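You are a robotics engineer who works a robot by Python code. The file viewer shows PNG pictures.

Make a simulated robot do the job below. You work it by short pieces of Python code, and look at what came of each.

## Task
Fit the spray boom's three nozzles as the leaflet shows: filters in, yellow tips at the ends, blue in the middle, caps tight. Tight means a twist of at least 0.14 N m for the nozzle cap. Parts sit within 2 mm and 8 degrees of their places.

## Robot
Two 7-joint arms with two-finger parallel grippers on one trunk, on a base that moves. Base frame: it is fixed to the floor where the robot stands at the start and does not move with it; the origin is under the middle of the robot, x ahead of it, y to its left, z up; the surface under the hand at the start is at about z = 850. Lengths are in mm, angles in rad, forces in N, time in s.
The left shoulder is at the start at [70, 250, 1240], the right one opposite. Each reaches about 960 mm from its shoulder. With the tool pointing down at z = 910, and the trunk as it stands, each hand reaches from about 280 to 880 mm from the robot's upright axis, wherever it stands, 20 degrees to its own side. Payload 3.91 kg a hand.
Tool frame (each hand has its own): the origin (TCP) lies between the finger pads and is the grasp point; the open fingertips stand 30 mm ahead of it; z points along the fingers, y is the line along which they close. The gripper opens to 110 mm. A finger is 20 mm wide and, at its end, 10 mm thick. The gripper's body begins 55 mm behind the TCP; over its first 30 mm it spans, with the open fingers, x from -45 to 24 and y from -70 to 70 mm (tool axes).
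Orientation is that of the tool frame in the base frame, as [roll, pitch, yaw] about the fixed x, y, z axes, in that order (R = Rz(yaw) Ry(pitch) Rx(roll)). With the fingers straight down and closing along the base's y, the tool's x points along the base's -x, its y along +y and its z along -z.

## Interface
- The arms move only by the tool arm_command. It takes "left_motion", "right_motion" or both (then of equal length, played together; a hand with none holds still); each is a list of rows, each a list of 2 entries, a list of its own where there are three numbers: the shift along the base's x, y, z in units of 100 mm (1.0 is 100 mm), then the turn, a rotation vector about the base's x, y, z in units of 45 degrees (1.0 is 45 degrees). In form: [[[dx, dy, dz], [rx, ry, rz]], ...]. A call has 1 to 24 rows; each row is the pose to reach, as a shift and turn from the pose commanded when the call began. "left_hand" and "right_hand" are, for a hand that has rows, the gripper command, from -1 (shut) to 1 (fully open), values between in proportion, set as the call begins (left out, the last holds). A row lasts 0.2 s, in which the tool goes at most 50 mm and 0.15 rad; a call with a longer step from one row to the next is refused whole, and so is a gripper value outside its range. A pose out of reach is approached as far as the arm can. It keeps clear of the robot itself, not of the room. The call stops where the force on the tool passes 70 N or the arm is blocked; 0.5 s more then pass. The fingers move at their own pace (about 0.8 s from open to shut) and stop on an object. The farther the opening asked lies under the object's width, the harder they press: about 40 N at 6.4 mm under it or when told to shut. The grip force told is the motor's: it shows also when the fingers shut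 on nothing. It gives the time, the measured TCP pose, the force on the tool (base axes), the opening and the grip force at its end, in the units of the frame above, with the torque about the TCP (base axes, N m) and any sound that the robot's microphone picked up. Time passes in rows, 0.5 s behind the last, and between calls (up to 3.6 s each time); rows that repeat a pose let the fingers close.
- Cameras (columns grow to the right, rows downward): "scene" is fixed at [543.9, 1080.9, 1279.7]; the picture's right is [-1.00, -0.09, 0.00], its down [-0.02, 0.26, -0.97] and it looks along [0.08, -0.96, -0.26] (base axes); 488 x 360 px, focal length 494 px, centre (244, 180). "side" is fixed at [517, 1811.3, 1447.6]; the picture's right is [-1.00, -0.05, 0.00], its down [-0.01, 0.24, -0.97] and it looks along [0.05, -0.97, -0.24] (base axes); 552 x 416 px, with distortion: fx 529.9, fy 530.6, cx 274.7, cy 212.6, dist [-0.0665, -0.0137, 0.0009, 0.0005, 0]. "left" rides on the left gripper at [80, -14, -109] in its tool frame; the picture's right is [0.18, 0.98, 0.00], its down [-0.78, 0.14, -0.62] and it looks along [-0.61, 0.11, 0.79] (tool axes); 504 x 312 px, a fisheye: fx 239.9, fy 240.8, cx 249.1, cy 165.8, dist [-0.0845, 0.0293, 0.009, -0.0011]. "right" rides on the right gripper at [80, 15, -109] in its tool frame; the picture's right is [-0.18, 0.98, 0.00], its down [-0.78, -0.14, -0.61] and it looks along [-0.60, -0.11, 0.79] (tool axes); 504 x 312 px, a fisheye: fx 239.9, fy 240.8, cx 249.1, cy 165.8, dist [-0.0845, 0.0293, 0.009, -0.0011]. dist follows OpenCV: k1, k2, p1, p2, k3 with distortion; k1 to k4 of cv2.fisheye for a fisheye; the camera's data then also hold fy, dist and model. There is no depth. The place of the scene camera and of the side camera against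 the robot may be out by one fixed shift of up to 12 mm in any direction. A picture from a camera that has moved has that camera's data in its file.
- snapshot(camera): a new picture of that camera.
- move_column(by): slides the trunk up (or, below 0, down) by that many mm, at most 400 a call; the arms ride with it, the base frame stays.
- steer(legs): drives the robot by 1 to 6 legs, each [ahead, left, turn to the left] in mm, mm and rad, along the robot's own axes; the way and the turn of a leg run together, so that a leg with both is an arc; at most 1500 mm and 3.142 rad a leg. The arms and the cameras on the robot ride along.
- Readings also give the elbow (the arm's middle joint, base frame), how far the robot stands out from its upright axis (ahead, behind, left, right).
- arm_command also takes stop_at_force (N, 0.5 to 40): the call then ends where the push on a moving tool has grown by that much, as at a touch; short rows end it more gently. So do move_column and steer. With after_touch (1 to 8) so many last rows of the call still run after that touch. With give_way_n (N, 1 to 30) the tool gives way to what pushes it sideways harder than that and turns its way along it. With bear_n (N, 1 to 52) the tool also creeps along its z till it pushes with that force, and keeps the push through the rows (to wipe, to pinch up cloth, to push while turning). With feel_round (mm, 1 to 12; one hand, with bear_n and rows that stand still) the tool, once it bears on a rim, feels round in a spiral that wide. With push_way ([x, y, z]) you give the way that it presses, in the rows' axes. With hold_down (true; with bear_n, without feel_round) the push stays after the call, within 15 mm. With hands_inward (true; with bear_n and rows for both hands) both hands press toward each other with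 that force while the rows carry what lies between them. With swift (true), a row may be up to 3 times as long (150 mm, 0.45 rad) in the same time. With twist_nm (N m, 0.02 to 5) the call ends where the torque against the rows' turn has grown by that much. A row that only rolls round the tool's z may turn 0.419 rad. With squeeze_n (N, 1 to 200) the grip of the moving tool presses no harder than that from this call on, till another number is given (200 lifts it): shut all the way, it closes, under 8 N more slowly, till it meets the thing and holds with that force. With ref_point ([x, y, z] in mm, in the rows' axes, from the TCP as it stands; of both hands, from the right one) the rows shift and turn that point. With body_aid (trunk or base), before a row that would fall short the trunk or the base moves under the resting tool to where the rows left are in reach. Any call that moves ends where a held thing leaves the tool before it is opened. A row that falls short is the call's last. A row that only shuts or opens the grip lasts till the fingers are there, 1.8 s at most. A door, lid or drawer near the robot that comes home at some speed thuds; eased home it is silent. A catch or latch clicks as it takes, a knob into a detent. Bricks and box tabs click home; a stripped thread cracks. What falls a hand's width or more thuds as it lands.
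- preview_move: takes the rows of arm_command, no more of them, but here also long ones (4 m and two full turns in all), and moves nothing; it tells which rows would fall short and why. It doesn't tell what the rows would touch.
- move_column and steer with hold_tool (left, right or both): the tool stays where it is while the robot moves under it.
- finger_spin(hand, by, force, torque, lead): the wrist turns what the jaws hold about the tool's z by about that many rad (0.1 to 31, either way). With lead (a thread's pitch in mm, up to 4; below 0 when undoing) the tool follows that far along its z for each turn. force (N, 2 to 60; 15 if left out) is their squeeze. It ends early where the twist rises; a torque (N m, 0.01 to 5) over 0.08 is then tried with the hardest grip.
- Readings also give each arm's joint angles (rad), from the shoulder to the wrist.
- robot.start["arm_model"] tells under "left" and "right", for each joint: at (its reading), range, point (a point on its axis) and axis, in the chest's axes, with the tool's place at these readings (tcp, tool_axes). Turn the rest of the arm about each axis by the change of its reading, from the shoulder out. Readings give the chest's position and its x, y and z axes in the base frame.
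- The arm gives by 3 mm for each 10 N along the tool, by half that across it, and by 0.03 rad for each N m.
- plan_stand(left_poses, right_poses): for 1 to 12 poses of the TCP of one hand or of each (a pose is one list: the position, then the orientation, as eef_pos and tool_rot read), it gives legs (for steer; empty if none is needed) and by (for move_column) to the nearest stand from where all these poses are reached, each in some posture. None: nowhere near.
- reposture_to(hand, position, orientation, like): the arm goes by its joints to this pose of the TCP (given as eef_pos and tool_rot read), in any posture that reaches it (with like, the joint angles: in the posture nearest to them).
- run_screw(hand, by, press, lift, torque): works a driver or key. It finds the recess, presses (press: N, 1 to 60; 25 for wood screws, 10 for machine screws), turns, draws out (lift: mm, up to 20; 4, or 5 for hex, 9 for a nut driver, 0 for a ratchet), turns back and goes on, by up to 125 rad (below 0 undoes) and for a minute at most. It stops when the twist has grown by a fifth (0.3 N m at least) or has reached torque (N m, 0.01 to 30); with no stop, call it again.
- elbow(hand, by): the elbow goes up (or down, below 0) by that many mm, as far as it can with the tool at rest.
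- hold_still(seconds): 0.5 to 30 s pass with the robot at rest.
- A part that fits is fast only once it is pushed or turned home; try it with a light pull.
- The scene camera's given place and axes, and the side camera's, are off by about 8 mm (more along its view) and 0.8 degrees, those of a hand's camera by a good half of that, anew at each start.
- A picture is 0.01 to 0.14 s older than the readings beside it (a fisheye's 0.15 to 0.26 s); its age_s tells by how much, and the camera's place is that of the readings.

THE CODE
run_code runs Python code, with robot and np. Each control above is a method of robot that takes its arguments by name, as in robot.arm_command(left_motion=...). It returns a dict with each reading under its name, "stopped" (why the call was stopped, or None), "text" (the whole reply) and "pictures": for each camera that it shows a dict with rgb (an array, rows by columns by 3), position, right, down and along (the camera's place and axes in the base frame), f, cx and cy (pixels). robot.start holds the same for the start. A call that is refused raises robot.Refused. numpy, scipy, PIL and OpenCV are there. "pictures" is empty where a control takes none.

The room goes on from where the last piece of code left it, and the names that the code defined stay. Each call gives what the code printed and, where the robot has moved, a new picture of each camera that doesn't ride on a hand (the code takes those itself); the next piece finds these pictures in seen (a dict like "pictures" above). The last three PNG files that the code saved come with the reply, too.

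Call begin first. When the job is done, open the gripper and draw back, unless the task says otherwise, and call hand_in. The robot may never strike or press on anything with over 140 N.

Request:
begin()

```text
The code runs in /workdir/runs/start0.
time_s: 0.0
left_eef_pos: [457.6, 206.2, 1249.5]
left_tool_rot: [-3.14, -0.002, -3.141]
left_force: [0.1, -0.2, 0.8]
left_ft_torque: [0.0, -0.02, 0.01]
left_grip_width: 109.9
left_grip_force: 0.0
left_joint angles: [1.669, 0.799, -1.098, 2.053, -1.237, 2.011, -1.798]
left_elbow: [359.4, 520.9, 1278.8]
right_eef_pos: [481.6, -139.1, 1149.4]
right_tool_rot: [3.141, 0.0, -3.141]
right_force: [-0.6, 0.1, 0.3]
right_ft_torque: [0.0, 0.0, 0.01]
right_grip_width: 110.0
right_grip_force: 0.1
right_joint angles: [1.546, 0.679, -1.251, 2.056, -1.447, 1.847, -1.751]
right_elbow: [393.7, -485.8, 1236.8]
trunk travel left (down, up): [-675.0, 265.0]
robot x, y, heading: [2.6, -2.2, -0.002]
stands out: [526.0, 290.0, 605.0, 564.0]
chest position: [4.0, 0.3, 1239.7]
chest axes: [[1.0, 0.0, -0.0038], [0.0, 1.0, -0.0002], [0.0038, 0.0002, 1.0]]
at 0 s; pictures: scene, side
```

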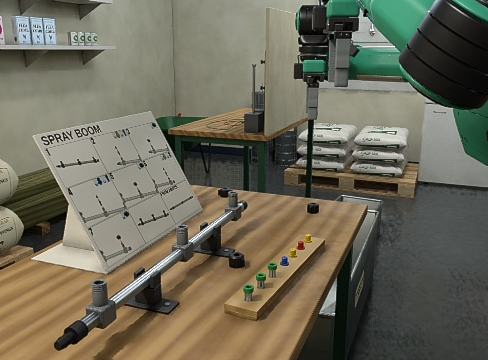

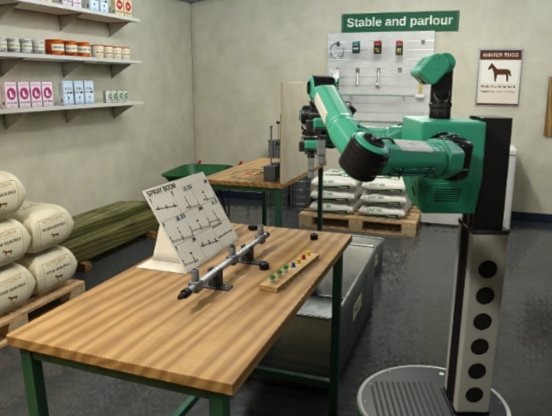

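```python
from PIL import Image
import cv2, json
print(robot.start.keys())
print({k:v for k,v in robot.start.items() if k not in('pictures','text')})
def save(p,name,s=2):
    im=Image.fromarray(p['rgb']); im=im.resize((im.width*s,im.height*s),Image.LANCZOS); im.save(name)
for c in ['left','right','scene']:
    r=robot.snapshot(camera=c)
    p=r['pictures'][c]
    print({k:v for k,v in p.items() if k!='rgb'})
    save(p,c+'.png',3 if c=='scene' else 2)
```

```text
dict_keys(['stopped', 'text', 'time_s', 'left_eef_pos', 'left_tool_rot', 'left_force', 'left_ft_torque', 'left_grip_width', 'left_grip_force', 'left_joint angles', 'left_elbow', 'right_eef_pos', 'right_tool_rot', 'right_force', 'right_ft_torque', 'right_grip_width', 'right_grip_force', 'right_joint angles', 'right_elbow', 'trunk travel left (down, up)', 'robot x, y, heading', 'stands out', 'chest position', 'chest axes', 'pictures', 'arm_model'])
{'stopped': None, 'time_s': 0.0, 'left_eef_pos': [457.6, 206.2, 1249.5], 'left_tool_rot': [-3.14, -0.002, -3.141], 'left_force': [0.1, -0.2, 0.8], 'left_ft_torque': [0.0, -0.02, 0.01], 'left_grip_width': 109.9, 'left_grip_force': 0.0, 'left_joint angles': [1.669, 0.799, -1.098, 2.053, -1.237, 2.011, -1.798], 'left_elbow': [359.4, 520.9, 1278.8], 'right_eef_pos': [481.6, -139.1, 1149.4], 'right_tool_rot': [3.141, 0.0, -3.141], 'right_force': [-0.6, 0.1, 0.3], 'right_ft_torque': [0.0, 0.0, 0.01], 'right_grip_width': 110.0, 'right_grip_force': 0.1, 'right_joint angles': [1.546, 0.679, -1.251, 2.056, -1.447, 1.847, -1.751], 'right_elbow': [393.7, -485.8, 1236.8], 'trunk travel left (down, up)': [-675.0, 265.0], 'robot x, y, heading': [2.6, -2.2, -0.002], 'stands out': [526.0, 290.0, 605.0, 564.0], 'chest position': [4.0, 0.3, 1239.7], 'chest axes': [[1.0, 0.0, -0.0038], [0.0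, 1.0, -0.0002], [0.0038, 0.0002, 1.0]], 'arm_model': {'left': {'at': [1.66819, 0.79936, -1.09746, 2.05251, -1.23674, 2.00992, -1.79699], 'range': [[-1.15192, 2.96706], [-0.40143, 2.56563], [-2.56563, 2.56563], [0.03491, 2.51327], [-2.86234, 2.86234], [-2.00713, 2.00713], [-3.00197, 3.00197]], 'point': [[65.3, 174.1, 0.6], [65.3, 249.7, 0.6], [148.5, 335.8, 9.1], [354.5, 524.1, 39.2], [396.0, 426.6, 95.8], [446.4, 204.6, 203.0], [446.8, 204.6, 148.0]], 'axis': [[0.0, -1.0, -0.0002], [-0.1011, -0.0002, 0.9949], [-0.6936, -0.7169, -0.0706], [0.4151, -0.3177, -0.8525], [-0.2004, 0.8821, -0.4263], [0.9745, 0.2244, 0.0063], [-0.0065, -0.0002, 1.0]], 'slides': [False, False, False, False, False, False, False], 'tcp': [447.6, 204.7, 13.0], 'tool_axes': [[-1.0, -0.0002, -0.0065], [-0.0002, 1.0, 0.0002], [0.0065, 0.0002, -1.0]]}, 'right': {'at': [1.54601, 0.67841, -1.25158, 2.05582, -1.44653, 1.84743, -1.75022], 'range': [[-1.15192, 2.96706], [-0.40143, 2.56563], [-2.56563, 2.56563], [0.03491, 2.51327], [-2.86234, 2.86234], [-2.00713, 2.00713], [-3.00197, 3.00197]], 'point': [[65.3, -174.7, 0.5], [65.3, -250.3, 0.5], [158.7, -325.6, -1.5], [388.7, -486.5, -0.1], [428.2, -378.7, 34.9], [471.0, -140.5, 103.9], [471.4, -140.5, 48.9]], 'axis': [[0.0, -1.0, -0.0002], [-0.0211, 0.0002, -0.9998], [0.7784, -0.6276, -0.0165], [-0.1769, -0.2445, 0.9534], [0.1701, 0.9465, 0.2743], [-0.9839, 0.1787, -0.0067], [0.0068, 0.0, -1.0]], 'slides': [False, False, False, False, False, False, False], 'tcp': [472.3, -140.5, -86.1], 'tool_axes': [[-1.0, 0.0004, -0.0068], [0.0004, 1.0, 0.0], [0.0068, 0.0, -1.0]]}}}
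{'position': array([ 375.3,  190.6, 1357.8]), 'right': array([-0.177 ,  0.9843, -0.0016]), 'down': array([0.7762, 0.1405, 0.6147]), 'along': array([ 0.6052,  0.1076, -0.7887]), 'f': 239.9, 'cx': 249.1, 'cy': 165.8, 'fy': 240.8, 'dist': array([-0.0845,  0.0293,  0.009 , -0.0011]), 'model': 'fisheye', 'age_s': 0.199}
{'position': array([ 403.1, -125.9, 1259.3]), 'right': array([ 1.788e-01,  9.838e-01, -7.000e-04]), 'down': array([ 0.7753, -0.1405,  0.6158]), 'along': array([ 0.6059, -0.1107, -0.7879]), 'f': 239.9, 'cx': 249.1, 'cy': 165.8, 'fy': 240.8, 'dist': array([-0.0845,  0.0293,  0.009 , -0.0011]), 'model': 'fisheye', 'age_s': 0.229}
{'position': array([ 543.9, 1080.9, 1279.7]), 'right': array([-0.9963, -0.0862,  0.    ]), 'down': array([-0.0223,  0.2577, -0.966 ]), 'along': array([ 0.0833, -0.9624, -0.2587]), 'f': 494.5, 'cx': 244.0, 'cy': 180.0, 'age_s': 0.106}
at 0 s; pictures: left.png, right.png, scene.png
```

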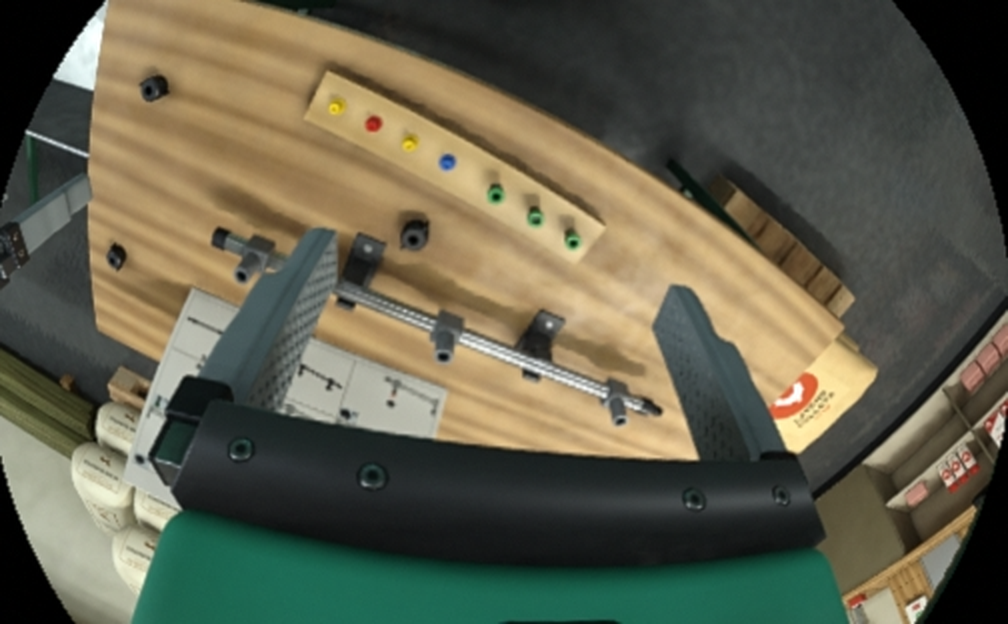

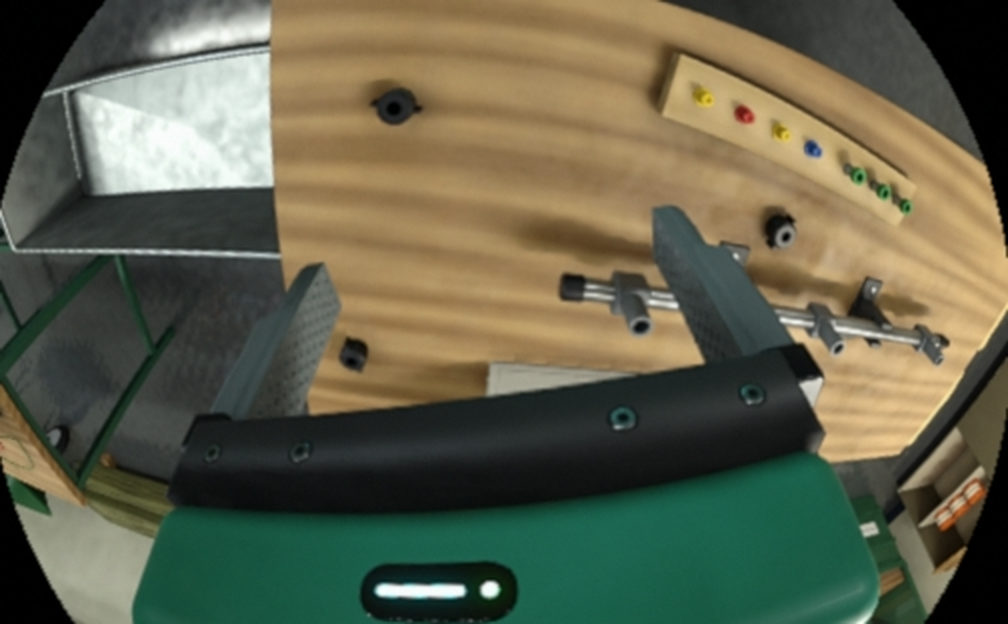

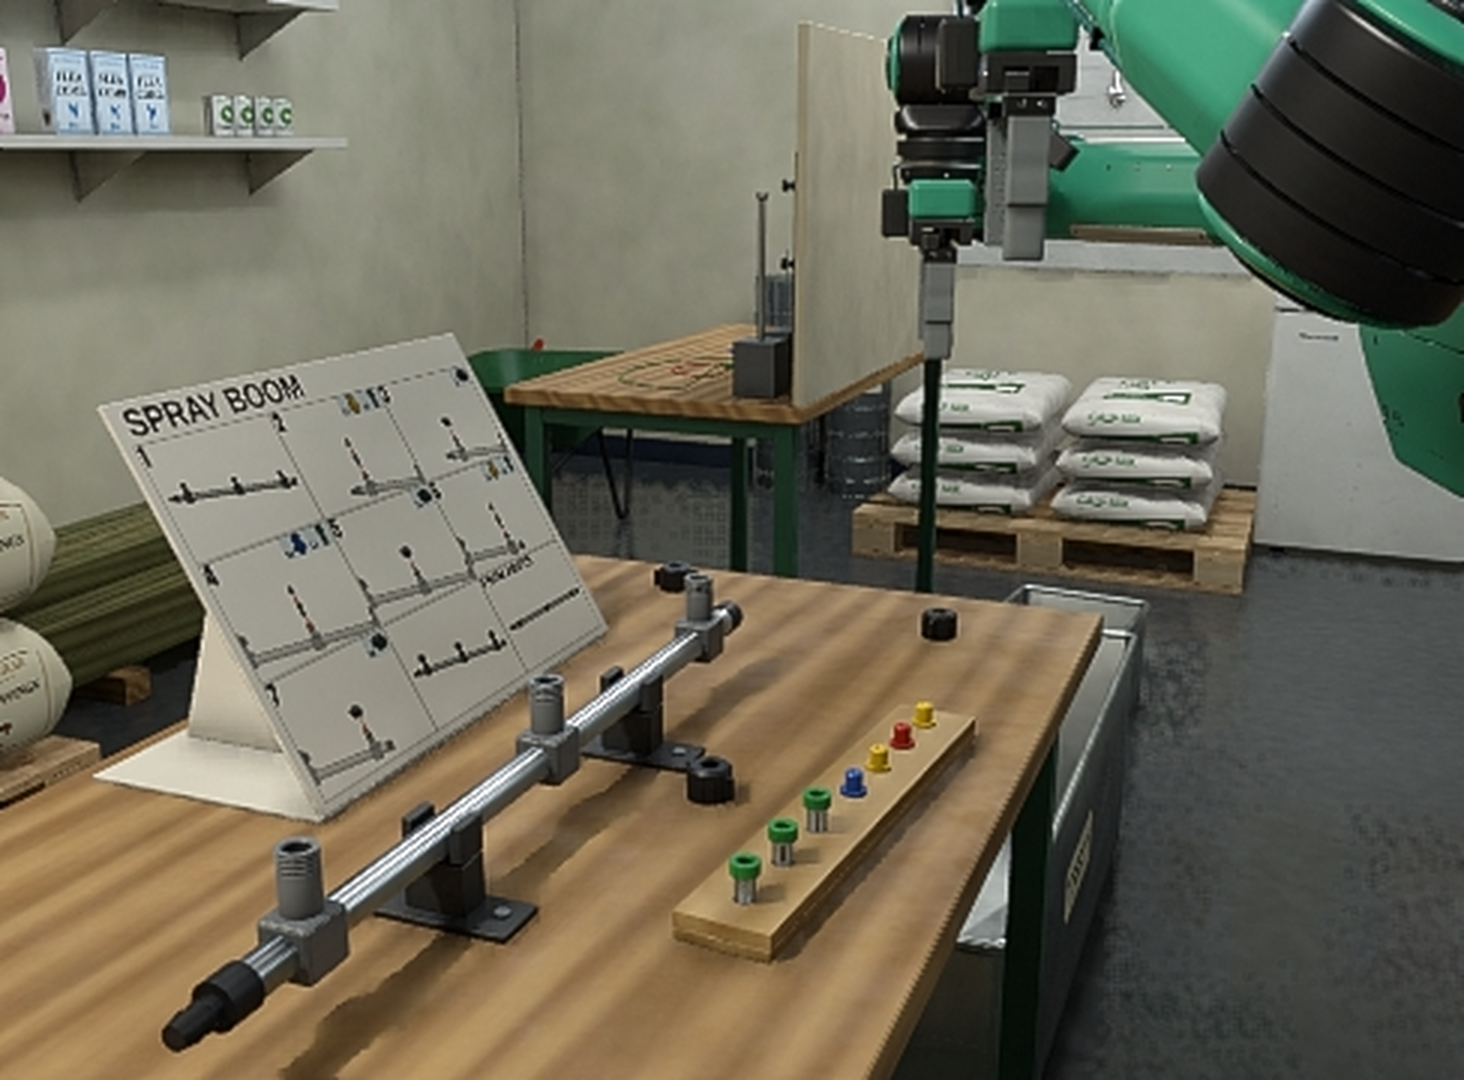

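```python
from scipy.spatial.transform import Rotation as Rot
import time
def ray(p,u,v):
    fy=p.get('fy',p['f'])
    K=np.array([[p['f'],0,p['cx']],[0,fy,p['cy']],[0,0,1.]])
    if p.get('model')=='fisheye':
        x=(u-p['cx'])/p['f']; y=(v-p['cy'])/fy
        td=np.hypot(x,y); k=p['dist']; t=td
        for i in range(20):
            f=t*(1+k[0]*t**2+k[1]*t**4+k[2]*t**6+k[3]*t**8)-td
            df=1+3*k[0]*t**2+5*k[1]*t**4+7*k[2]*t**6+9*k[3]*t**8
            t-=f/df
        d=np.array([np.sin(t)*x/max(td,1e-9),np.sin(t)*y/max(td,1e-9),np.cos(t)])
    elif 'dist' in p:
        q=cv2.undistortPoints(np.array([[[u,v]]],float),K,np.array(p['dist']))[0,0]
        d=np.array([q[0],q[1],1.])
    else:
        d=np.array([(u-p['cx'])/p['f'],(v-p['cy'])/fy,1.])
    w=d[0]*np.array(p['right'])+d[1]*np.array(p['down'])+d[2]*np.array(p['along'])
    return np.array(p['position'],float),w/np.linalg.norm(w)
def proj(p,P):
    P=np.asarray(P,float); d=P-np.array(p['position'])
    x=d@np.array(p['right']); y=d@np.array(p['down']); z=d@np.array(p['along'])
    fy=p.get('fy',p['f'])
    if p.get('model')=='fisheye':
        r=np.hypot(x,y); t=np.arctan2(r,z); k=p['dist']
        td=t*(1+k[0]*t**2+k[1]*t**4+k[2]*t**6+k[3]*t**8); s=td/np.maximum(r,1e-9)
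        return np.stack([p['cx']+p['f']*x*s,p['cy']+fy*y*s],-1)
    x=x/z;y=y/z
    if 'dist' in p:
        k1,k2,p1,p2,k3=p['dist']; r2=x*x+y*y; s=1+k1*r2+k2*r2**2+k3*r2**3
        x,y=x*s+2*p1*x*y+p2*(r2+2*x*x), y*s+p1*(r2+2*y*y)+2*p2*x*y
    return np.stack([p['cx']+p['f']*x,p['cy']+fy*y],-1)
def onz(p,u,v,z):
    o,d=ray(p,u,v); return o+d*(z-o[2])/d[2]
def tri(obs):
    A=np.zeros((3,3));b=np.zeros(3);rs=[ray(*o) for o in obs]
    for o,d in rs:
        M=np.eye(3)-np.outer(d,d);A+=M;b+=M@o
    P=np.linalg.solve(A,b)
    return P,[round(float(np.linalg.norm(np.cross(P-o,d))),1) for o,d in rs]
def snap(c):
    return robot.snapshot(camera=c)['pictures'][c]
L0=snap('left');R0=snap('right');S0=snap('scene')
def f2(x): return (x+0.5)/2-0.5
def f3(x): return (x+0.5)/3-0.5
items={'sockL':((619,420),(937,360),(297,847)),'sockM':((444,355),(837,348),(546,681)),'sockR':((241,275),(640,326),(698,578)),
'f1':((573,241),(906,206),(745,860)),'f2':((535,217),(884,191),(783,824)),'f3':((496,193),(858,175),(817,793)),
'blue':((447,162),(814,150),(853,771)),'y1':((409,144),(782,133),(878,747)),'red':((373,124),(745,115),(902,725)),'y2':((336,107),(705,98),(924,704)),
'capA':((414,237),(783,236),(710,765)),'capB':((152,89),(395,107),(938,613)),'capC':((116,258),(352,356),(675,567))}
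for k,(a,b,c) in items.items():
    print(k,*tri([(L0,f2(a[0]),f2(a[1])),(R0,f2(b[0]),f2(b[1])),(S0,f3(c[0]),f3(c[1]))]))
```

```text
sockL [813.28767526 433.49431063 941.25741212] [0.2, 4.0, 4.0]
sockM [738.90238904 192.5345755  942.53366401] [1.4, 3.1, 3.7]
sockR [665.70729685 -52.31612246 943.11695048] [3.7, 4.6, 4.4]
f1 [599.0805262  314.24392041 883.89416082] [1.1, 3.6, 4.7]
f2 [579.29249231 266.56546444 884.3410569 ] [1.9, 3.5, 5.3]
f3 [560.15610275 220.02769897 883.91819268] [2.5, 3.1, 5.5]
blue [537.31952341 162.39715327 873.71348647] [3.0, 3.2, 6.2]
y1 [520.76758248 120.07886462 874.23808789] [1.7, 4.0, 5.7]
red [502.95397414  78.23510148 874.02350388] [2.6, 3.5, 6.1]
y2 [486.0525048   36.45207812 875.34343982] [2.4, 3.1, 5.5]
capA [637.1805165  137.02805774 863.73726384] [2.4, 2.6, 4.7]
capB [ 461.27977007 -226.80968576  864.10619625] [4.5, 4.3, 7.2]
capC [ 721.40169219 -358.53801189  860.21612572] [3.2, 6.3, 7.3]
at 0 s; pictures: none, as the robot has not moved
```

```python
a=onz(S0,f3(322),f3(820),850);b=onz(S0,f3(607),f3(632),850);print(a,b)
SD=snap('side');save(SD,'side.png',3)
print(tri([(S0,f3(100),f3(407)),(SD,142,191)]),tri([(S0,f3(450),f3(335)),(SD,203,172)]))
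print(onz(R0,f2(489),f2(363),850),onz(L0,f2(193),f2(288),850),onz(L0,f2(447),f2(390),850))
```

```text
[890.42040597 212.42118413 850.        ] [ 768.98611897 -188.47367626  850.        ]
(array([1011.49128597,  211.66788326, 1122.57975032]), [0.1, 0.1]) (array([ 873.74399438,  -92.6227452 , 1132.1585631 ]), [1.4, 1.4])
[ 759.79012013 -202.28948354  850.        ] [ 764.44066894 -207.3338511   850.        ] [886.67280853 203.01102101 850.        ]
at 0 s; pictures: side.png
```

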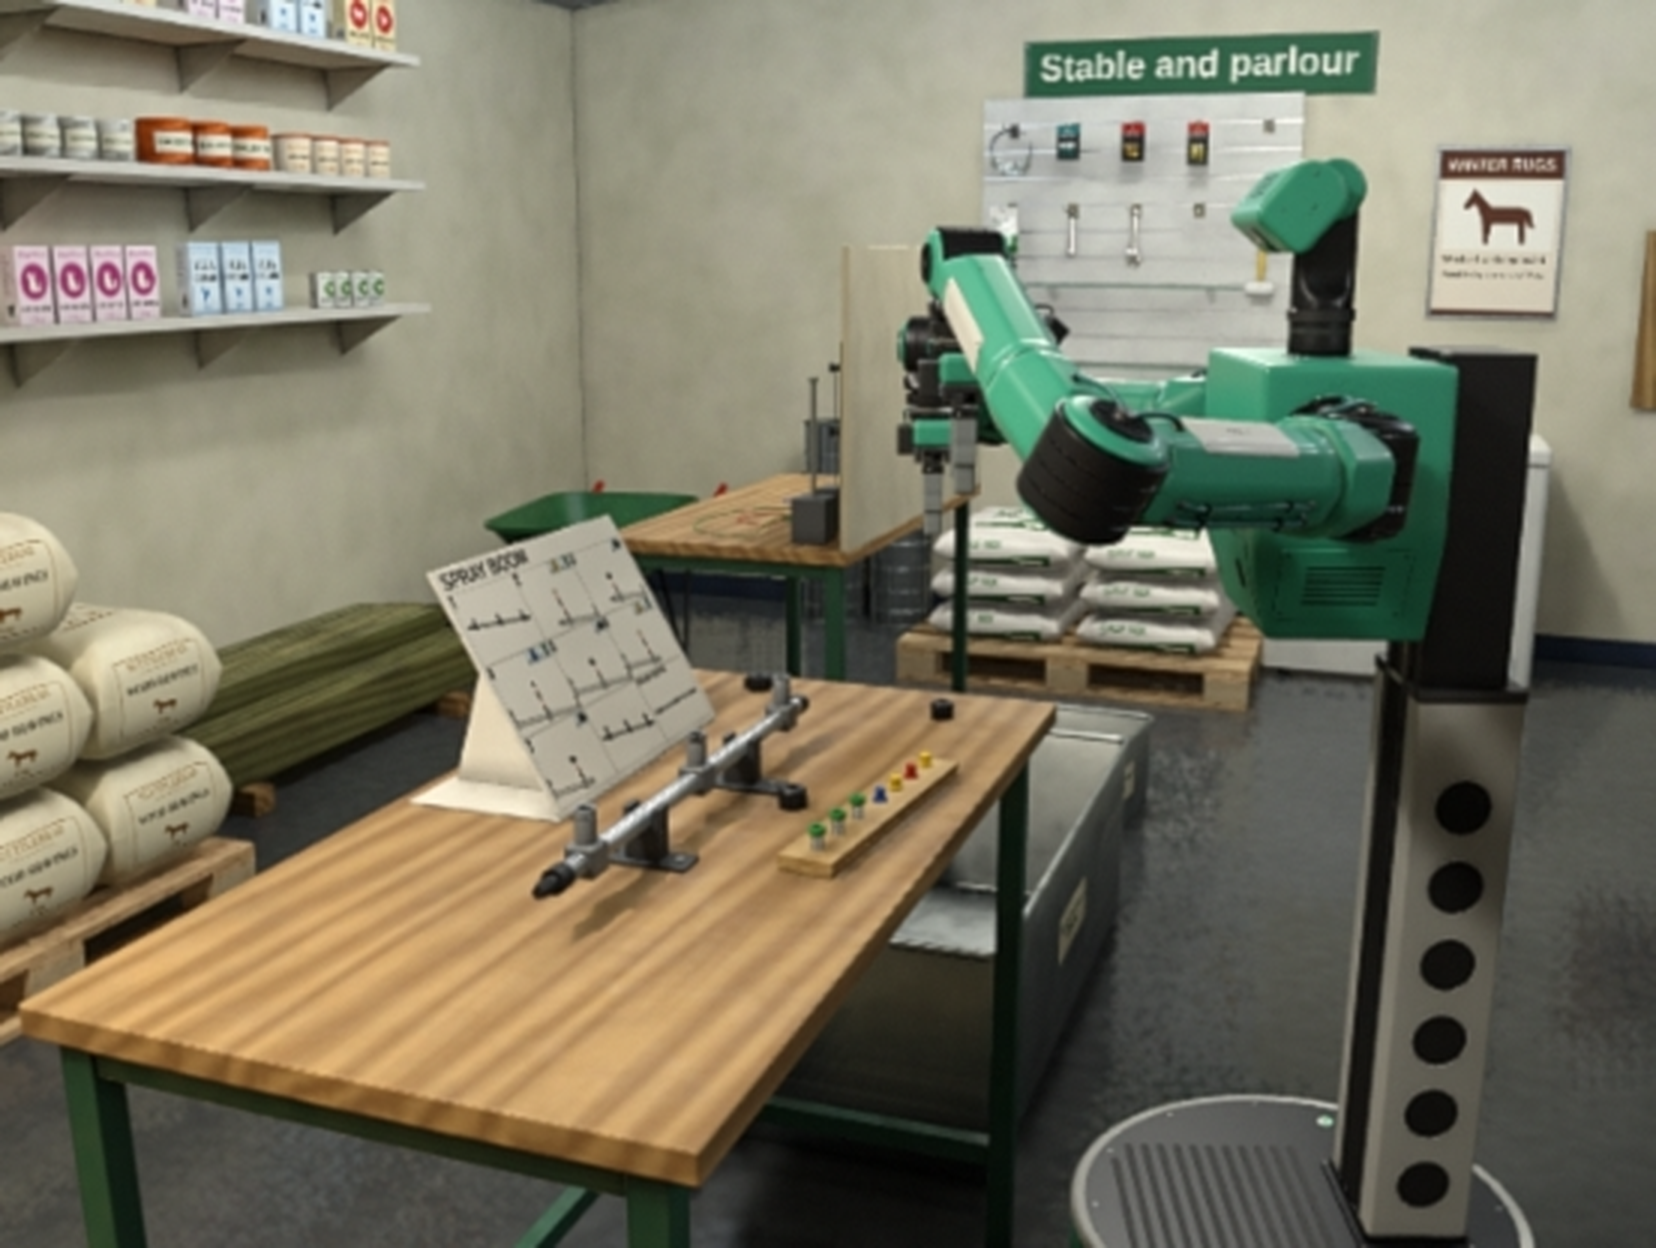

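```python
ST={'r':robot.snapshot(camera='scene')}
print(ST['r'].keys())
def upd(r):
    if 'left_eef_pos' in r: ST['r']=r
    return r
def pos(h): return np.array(ST['r'][h+'_eef_pos'],float)
def rot(h): return Rot.from_euler('xyz',ST['r'][h+'_tool_rot'])
if 'left_eef_pos' not in ST['r']: ST['r']=robot.start
RD=Rot.from_matrix(np.diag([-1.,1,-1]))
def Rz(a): return Rot.from_euler('z',a,degrees=True)
def Rdown(yaw=0,pitch=0): # pitch>0: fingers lean forward
    return Rz(yaw)*Rot.from_euler('y',-pitch,degrees=True)*RD
def rows(dp,dr,step=40,rstep=0.12,n=None,ease=True):
    dp=np.asarray(dp,float);dr=np.asarray(dr,float)
    if n is None: n=int(max(1,np.ceil(np.linalg.norm(dp)/step),np.ceil(np.linalg.norm(dr)/rstep)))
    return [[list(map(float,dp*i/n/100)),list(map(float,dr*i/n/(np.pi/4)))] for i in range(1,n+1)]
def show(r,h):
    print(h,'t',r['time_s'],'pos',r[h+'_eef_pos'],'rot',r[h+'_tool_rot'],'F',r[h+'_force'],'T',r[h+'_ft_torque'],'w',r[h+'_grip_width'],'gf',r[h+'_grip_force'],'stop',r['stopped'])
def cmd(h,rw,grip=None,quiet=False,**kw):
    a={h+'_motion':rw}
    if grip is not None: a[h+'_hand']=grip
    r=upd(robot.arm_command(**a,**kw))
    if not quiet: show(r,h)
    return r
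def goto(h,P,R=None,grip=None,step=40,rstep=0.12,quiet=False,**kw):
    P=np.asarray(P,float)
    while True:
        dp=P-pos(h); dr=np.zeros(3) if R is None else (R*rot(h).inv()).as_rotvec()
        rw=rows(dp,dr,step,rstep)
        if len(rw)<=24: return cmd(h,rw,grip,quiet,**kw)
        r=cmd(h,rw[:22],grip,True,**kw)
        if r['stopped']: show(r,h); return r
def prev(h,P,R=None):
    dp=np.asarray(P,float)-pos(h); dr=np.zeros(3) if R is None else (R*rot(h).inv()).as_rotvec()
    r=robot.preview_move(**{h+'_motion':rows(dp,dr,n=8)}); print(r['text']); return r
C=np.array([890,-20,990.]); nrm=np.array([-0.87,0.26,0.42])
R=Rdown(-17,43)
cam=C+nrm*270
P=cam-R.apply([80,15,-109]);print(P,P+R.apply([0,0,30]),(P+R.apply([0,0,30])-C)@nrm)
prev('right',P,R)
```

```text
dict_keys(['stopped', 'text', 'taken', 'pictures'])
[ 777.75579829   -2.98501714 1078.24231533] [ 797.32174655   -8.96692784 1056.30170428] 111.3453950649323
every row is in reach
at 0 s; pictures: scene, side
```

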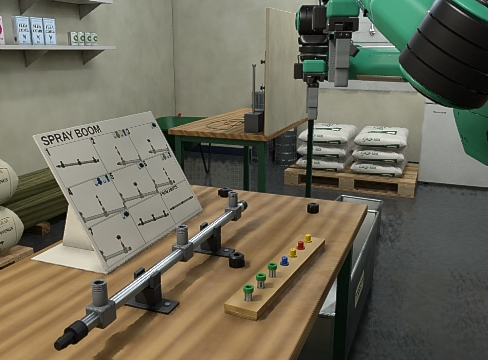

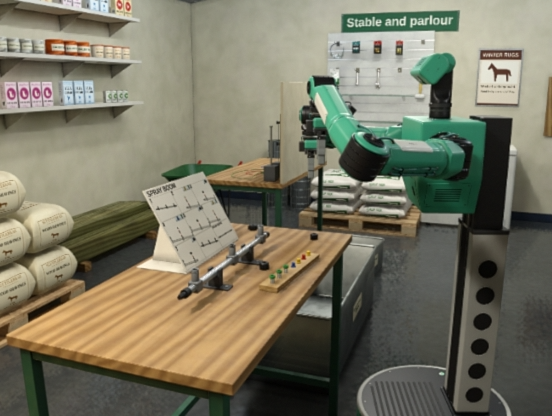

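```python
goto('right',P+[-10,0,10],R)
def rect(p,target,up=(0,0,1),fov=60,W=1200,H=900):
    o=np.array(p['position']);z=np.asarray(target,float)-o;z/=np.linalg.norm(z)
    x=np.cross(z,up);x/=np.linalg.norm(x);y=np.cross(z,x)
    f=W/2/np.tan(np.radians(fov/2))
    uu,vv=np.meshgrid(np.arange(W)-W/2,np.arange(H)-H/2)
    D=uu[...,None]*x+vv[...,None]*y+f*z
    m=proj(p,o+D).astype(np.float32)
    img=cv2.remap(p['rgb'],m[...,0],m[...,1],cv2.INTER_CUBIC)
    return dict(rgb=img,position=o,right=x,down=y,along=z,f=f,cx=W/2,cy=H/2)
R1=snap('right');save(R1,'a.png',2)
v=rect(R1,C,fov=90,W=1400,H=1100);save(v,'b.png',1)
```

```text
right t 2.8 pos [766.9, 1.0, 1088.3] rot [-3.135, 0.75, 2.847] F [-0.5, -1.1, 0.5] T [0.01, 0.02, 0.01] w 110.0 gf 0.1 stop None
at 3 s; pictures: scene, side, a.png, b.png
```

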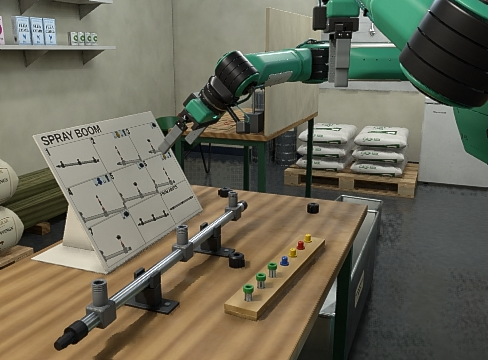

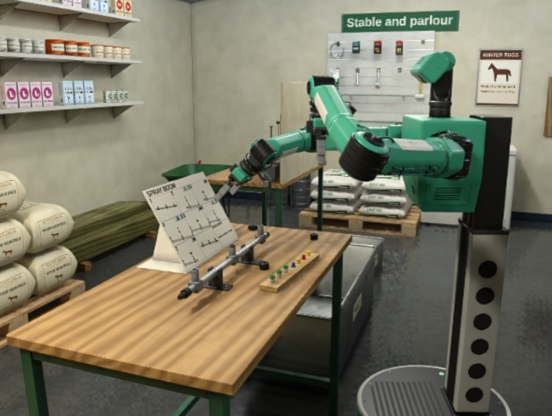

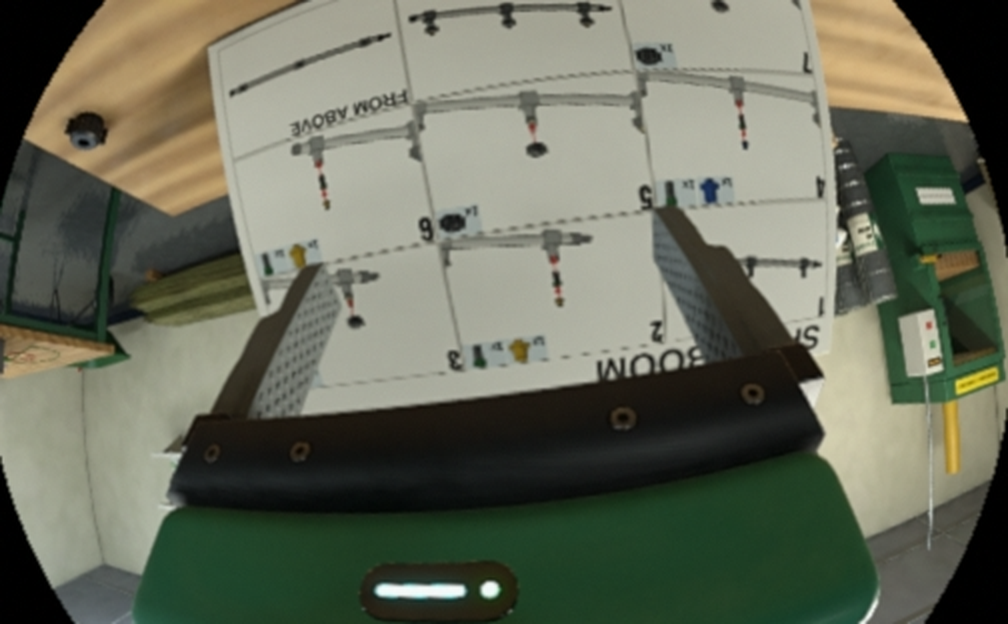

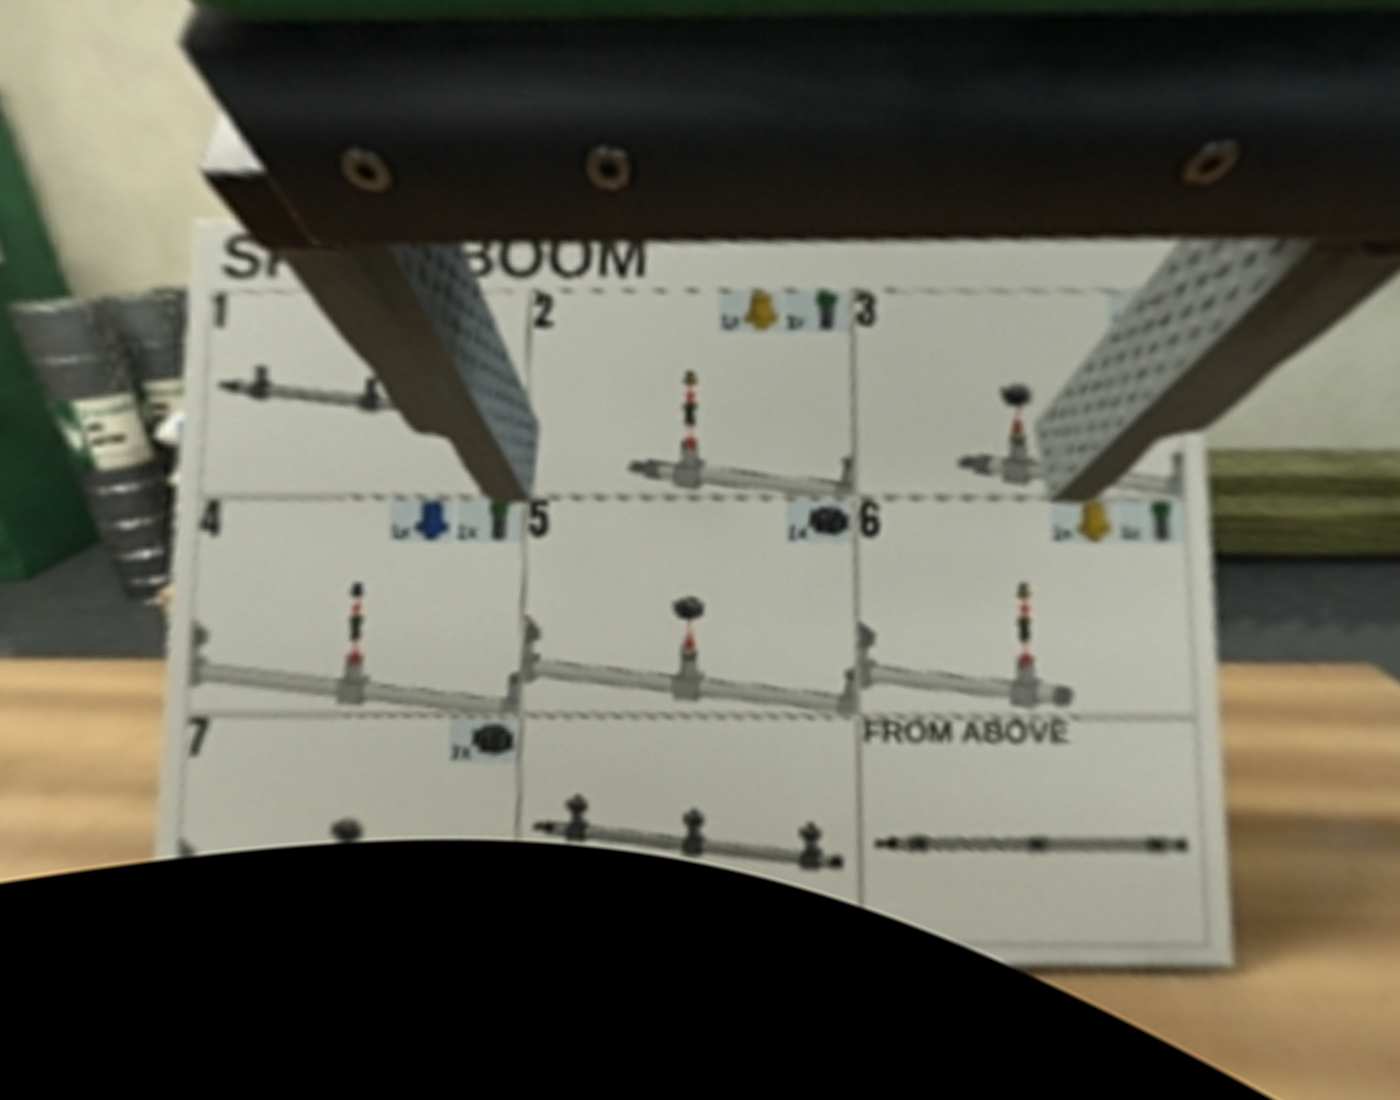

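```python
br=tri([(v,1232,964),(S0,f3(607),f3(632)),(R0,f2(489),f2(363))]);tl=tri([(v,195,220),(S0,f3(100),f3(407))]);bl=onz(L0,f2(447),f2(390),850)
print(br,tl,bl)
br=br[0];tl=tl[0]
n=np.cross(br-bl,tl-bl);n/=np.linalg.norm(n);print(n)
def onplane(p,u,vv,P0,n):
    o,d=ray(p,u,vv);return o+d*((P0-o)@n)/(d@n)
A=onplane(v,1030,845,br,n);B=onplane(v,690,830,br,n);print(A,B)
```

```text
(array([ 765.06608997, -203.4840785 ,  843.03395704]), [7.4, 6.8, 0.6]) (array([1035.36773887,  167.37885319, 1112.04753576]), [2.6, 2.6]) [886.67280853 203.01102101 850.        ]
[-0.83003471  0.23968265  0.50358178]
[ 805.41148176 -136.79003458  877.79031738] [847.74398201  -3.0531193  883.91251168]
at 3 s; pictures: none, as the robot has not moved
```

```python
R=Rdown(-17,33)
T=(A+B)/2*0.4+A*0.6
d=R.apply([-np.sin(0.2),0,np.cos(0.2)])
cam=T-d*225
P=cam-R.apply([80,15,-109])
for q in [(0,0,30),(-10,65,30),(-10,-65,30),(-45,70,-55),(-45,-70,-55)]: print(P+R.apply(q),(P+R.apply(q)-br)@n)
print(cam)
goto('right',P,R,step=25)
R2=snap('right')
v2=rect(R2,(A+B)/2,fov=80,W=1400,H=800);save(v2,'b.png',1)
```

```text
[ 795.34706022 -120.06255659  966.60440229] 57.088260752927255
[822.37146755 -60.35478288 972.05079264] 51.710685425910654
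[ 784.36314594 -184.67440116  972.05079264] 53.46165534937932
[ 807.63271247  -50.62023447 1062.40015714] 111.77586015306154
[ 766.70067381 -184.5029003  1062.40015714] 113.66152007064316
[ 663.17377854  -63.96775276 1039.60848843]
right t 4.7 pos [778.9, -120.0, 991.2] rot [3.133, 0.577, 2.841] F [0.0, -0.4, -0.5] T [-0.01, 0.0, 0.0] w 110.0 gf 0.0 stop None
at 5 s; pictures: scene, side, b.png
```

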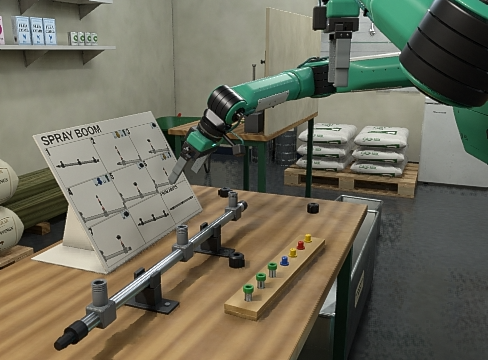

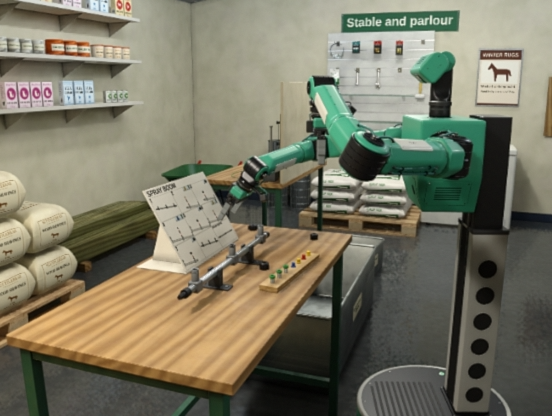

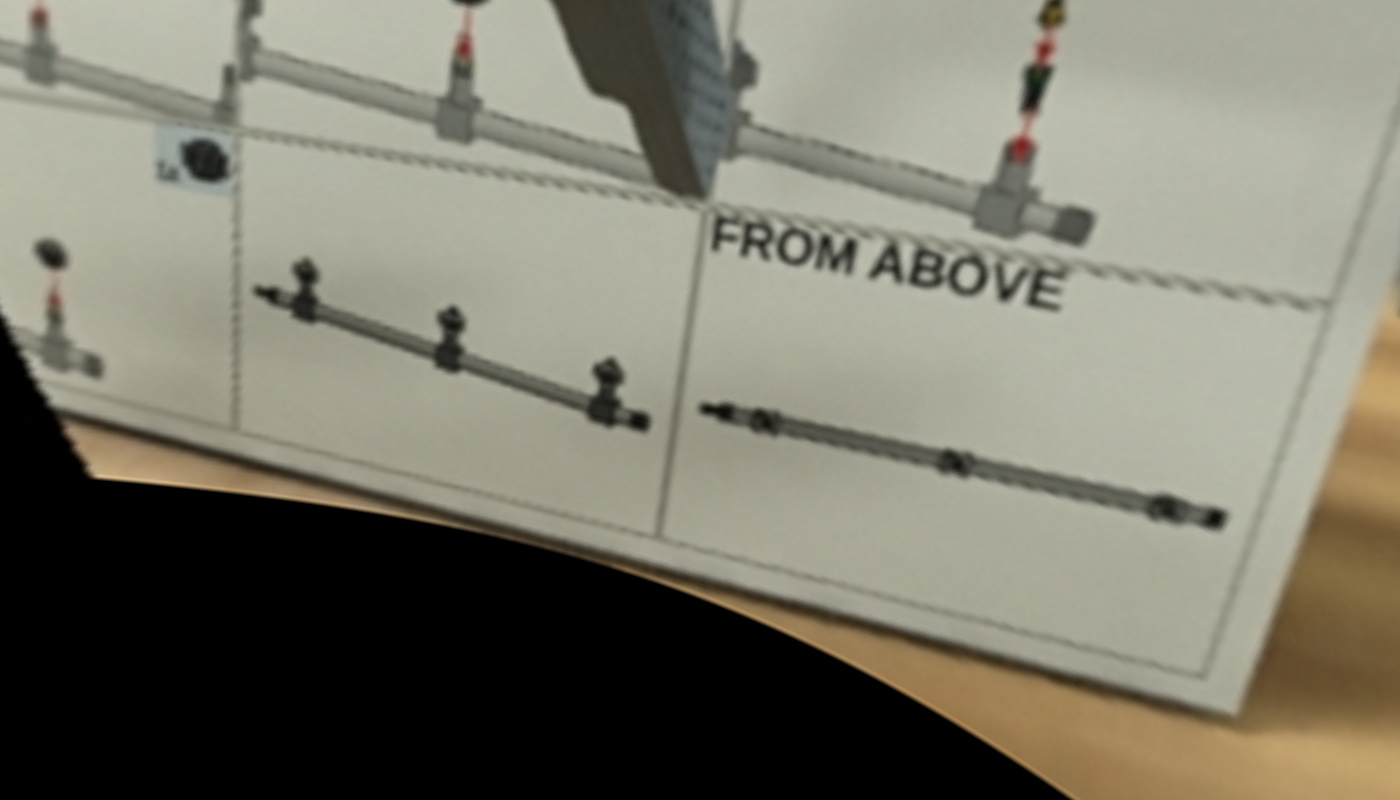

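```python
goto('right',[700,-130,1100],Rdown(-10,20),quiet=True)
goto('right',[480,-200,1150],Rdown(0,0))
U=np.array([0.957,-0.289,0]);W=np.array([0.289,0.957,0])
for nm,P in [('corner',onz(S0,f3(1100),f3(615),850)),('edge',onz(S0,f3(868),f3(1075),850)),('corner2',onz(SD,f3(695),f3(1155),850)),('c1',onz(SD,f3(1055),f3(708),850)),('leg',onz(SD,f3(1005),f3(1200),0))]:
    print(nm,P.round(),P@U,P@W)
def pose(P,R): return list(map(float,P))+list(map(float,R.as_euler('xyz')))
Lp=[pose(p,Rdown(-17)) for p in [(813,433,970),(813,433,1060),(739,192,970),(666,-52,970),(599,314,900),(486,36,890),(637,137,885)]]
Rp=[pose(p,Rdown(-17)) for p in [(739,192,970),(739,192,1060),(666,-52,970),(461,-227,885),(721,-358,885),(486,36,890)]]
print(robot.plan_stand(left_poses=Lp,right_poses=Rp)['text'])
```

```text
right t 8.4 pos [483.9, -202.0, 1149.7] rot [-3.141, -0.003, 3.141] F [0.5, -0.4, -0.4] T [-0.01, 0.02, 0.01] w 110.0 gf 0.0 stop None
corner [ 314. -279.  850.] 380.861230305781 -175.8227020739114
edge [533. 459. 850.] 377.3865827093209 593.4226810314725
corner2 [653. 852. 850.] 378.8332754882863 1003.662665602568
c1 [ 308. -262.  850.] 370.0833504614464 -162.10716385212996
leg [ 341. -408.    0.] 444.4203715501656 -291.5792927994557
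legs: [[225.0, 75.0, 0.0]]
by: 100.0
at 8 s; pictures: scene, side
```

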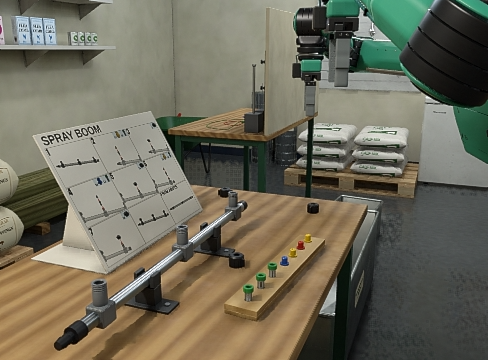

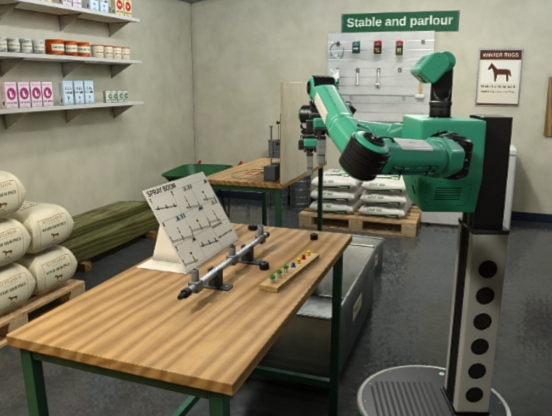

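```python
P,e=tri([(R0,f2(68),f2(92)),(S0,f3(1137),f3(636))]);print(P,e,P@U,P@W)
for px in [(1150,718),(1100,800),(1040,920)]:
    Q=onz(SD,f3(px[0]),f3(px[1]),P[2]);print(Q,Q@U,Q@W)
for px in [(1075,1170),(1530,1230),(1300,1098)]:
    Q=onz(SD,f3(px[0]),f3(px[1]),250);print(Q,Q@U,Q@W)
print(ST['r']['robot x, y, heading'],ST['r']['stands out'])
```

```text
[ 195.49217055 -856.30779491  638.02349708] [29.8, 29.8] 434.5589599419633 -762.9893224440727
[  68.54740984 -941.12303563  638.02349708] 337.5844285163182 -880.8445436506206
[ 210.47808318 -495.95893878  638.02349708] 344.75965890750746 -413.8045383720649
[338.62898336 -41.84435631 638.02349708] 336.16095604626156 57.81872720236082
[273.02149747 -98.95307825 250.        ] 289.87901268835407 -15.794883115369833
[-294.43986155   26.6277974   250.        ] -289.4743809549407 -59.61031787339613
[ -76.59087469 -299.7990951   250.        ] 13.344471404759016 -309.0424968013468
[2.6, -2.2, -0.002] [534.0, 290.0, 606.0, 615.0]
at 8 s; pictures: none, as the robot has not moved
```

```python
r=upd(robot.steer(legs=[[0,0,-0.291],[15,240,0]]));print(r['text'])
```

```text
time_s: 11.8
left_eef_pos: [580.9, 288.3, 1248.3]
left_tool_rot: [-3.141, -0.001, 2.847]
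left_force: [-0.6, -0.2, -0.4]
left_ft_torque: [-0.01, 0.04, -0.02]
left_grip_width: 109.9
left_grip_force: 0.1
left_joint angles: [1.66, 0.803, -1.1, 2.058, -1.243, 2.004, -1.798]
left_elbow: [582.4, 624.5, 1280.1]
right_eef_pos: [488.9, -110.2, 1148.7]
right_tool_rot: [-3.14, -0.004, 2.844]
right_force: [-0.5, -0.7, 1.4]
right_ft_torque: [0.01, -0.04, 0.03]
right_grip_width: 110.0
right_grip_force: 0.1
right_joint angles: [1.625, 0.857, -1.358, 2.084, -1.412, 1.777, -1.894]
right_elbow: [257.4, -390.2, 1266.3]
trunk travel left (down, up): [-679.0, 261.0]
robot x, y, heading: [88.1, 223.3, -0.295]
stands out: [534.0, 290.0, 605.0, 615.0]
chest position: [88.9, 225.2, 1244.5]
chest axes: [[0.9565, -0.2915, -0.0036], [0.2916, 0.9566, 0.0003], [0.0034, -0.0013, 1.0]]
at 12 s; pictures: scene, side
```

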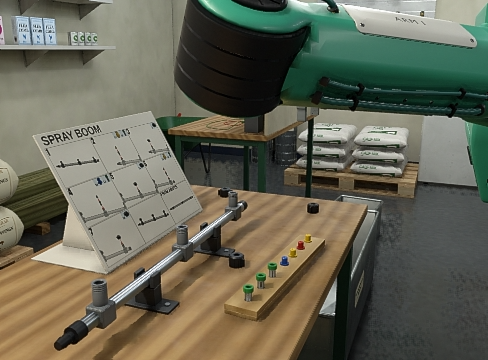

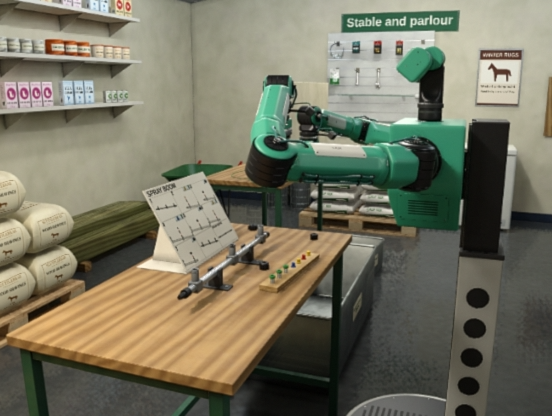

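```python
Y0=-17
VIEWS={'left':[],'right':[]}
def look(h,name=None,s=2):
    p=snap(h); p['tcp']=pos(h); p['R']=rot(h); p['w']=ST['r'][h+'_grip_width']; p['j']=ST['r'][h+'_joint angles']; VIEWS[h].append(p)
    if name: save(p,name,s)
    return p
def camrel(p):
    return p['R'].inv().apply(p['position']-p['tcp']).round(1), p['R'].inv().apply(p['along']).round(4), p['R'].inv().apply(p['right']).round(4)
p=look('left');print(camrel(p))
goto('left',[600,270,1080],Rdown(Y0))
p=look('left','a.png');print(camrel(p))
goto('left',[590,265,960],Rdown(Y0))
p=look('left','b.png');print(camrel(p))
r=upd(robot.hold_still(seconds=0.5));show(r,'left')
p=look('left');print(camrel(p))
save(rect(p,[580,266,875],fov=60),'c.png',1)
```

```text
(array([  81. ,  -12.7, -110.9]), array([-0.6048,  0.1098,  0.7887]), array([ 1.781e-01,  9.840e-01, -4.000e-04]))
left t 13.7 pos [600.7, 271.4, 1083.9] rot [-3.14, -0.001, 2.844] F [-1.1, -0.8, -0.1] T [0.0, 0.01, -0.01] w 109.9 gf 0.0 stop None
(array([  80.8,  -16. , -109.2]), array([-0.6041,  0.1133,  0.7889]), array([ 0.1803,  0.9837, -0.0033]))
left t 15.0 pos [589.4, 266.6, 957.4] rot [-3.141, -0.005, 2.847] F [0.2, -0.3, -0.3] T [-0.02, -0.02, 0.05] w 109.9 gf 0.0 stop None
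(array([  81.8,  -14.3, -110. ]), array([-0.6061,  0.11  ,  0.7878]), array([ 0.1774,  0.9841, -0.001 ]))
left t 15.5 pos [589.5, 266.7, 957.9] rot [-3.14, 0.0, 2.845] F [0.5, 0.1, 0.3] T [-0.02, 0.01, -0.01] w 109.9 gf 0.0 stop None
(array([  81.4,  -14.4, -110.3]), array([-0.6027,  0.1112,  0.7901]), array([ 0.179 ,  0.9839, -0.002 ]))
at 15 s; pictures: scene, side, a.png, b.png, c.png
```

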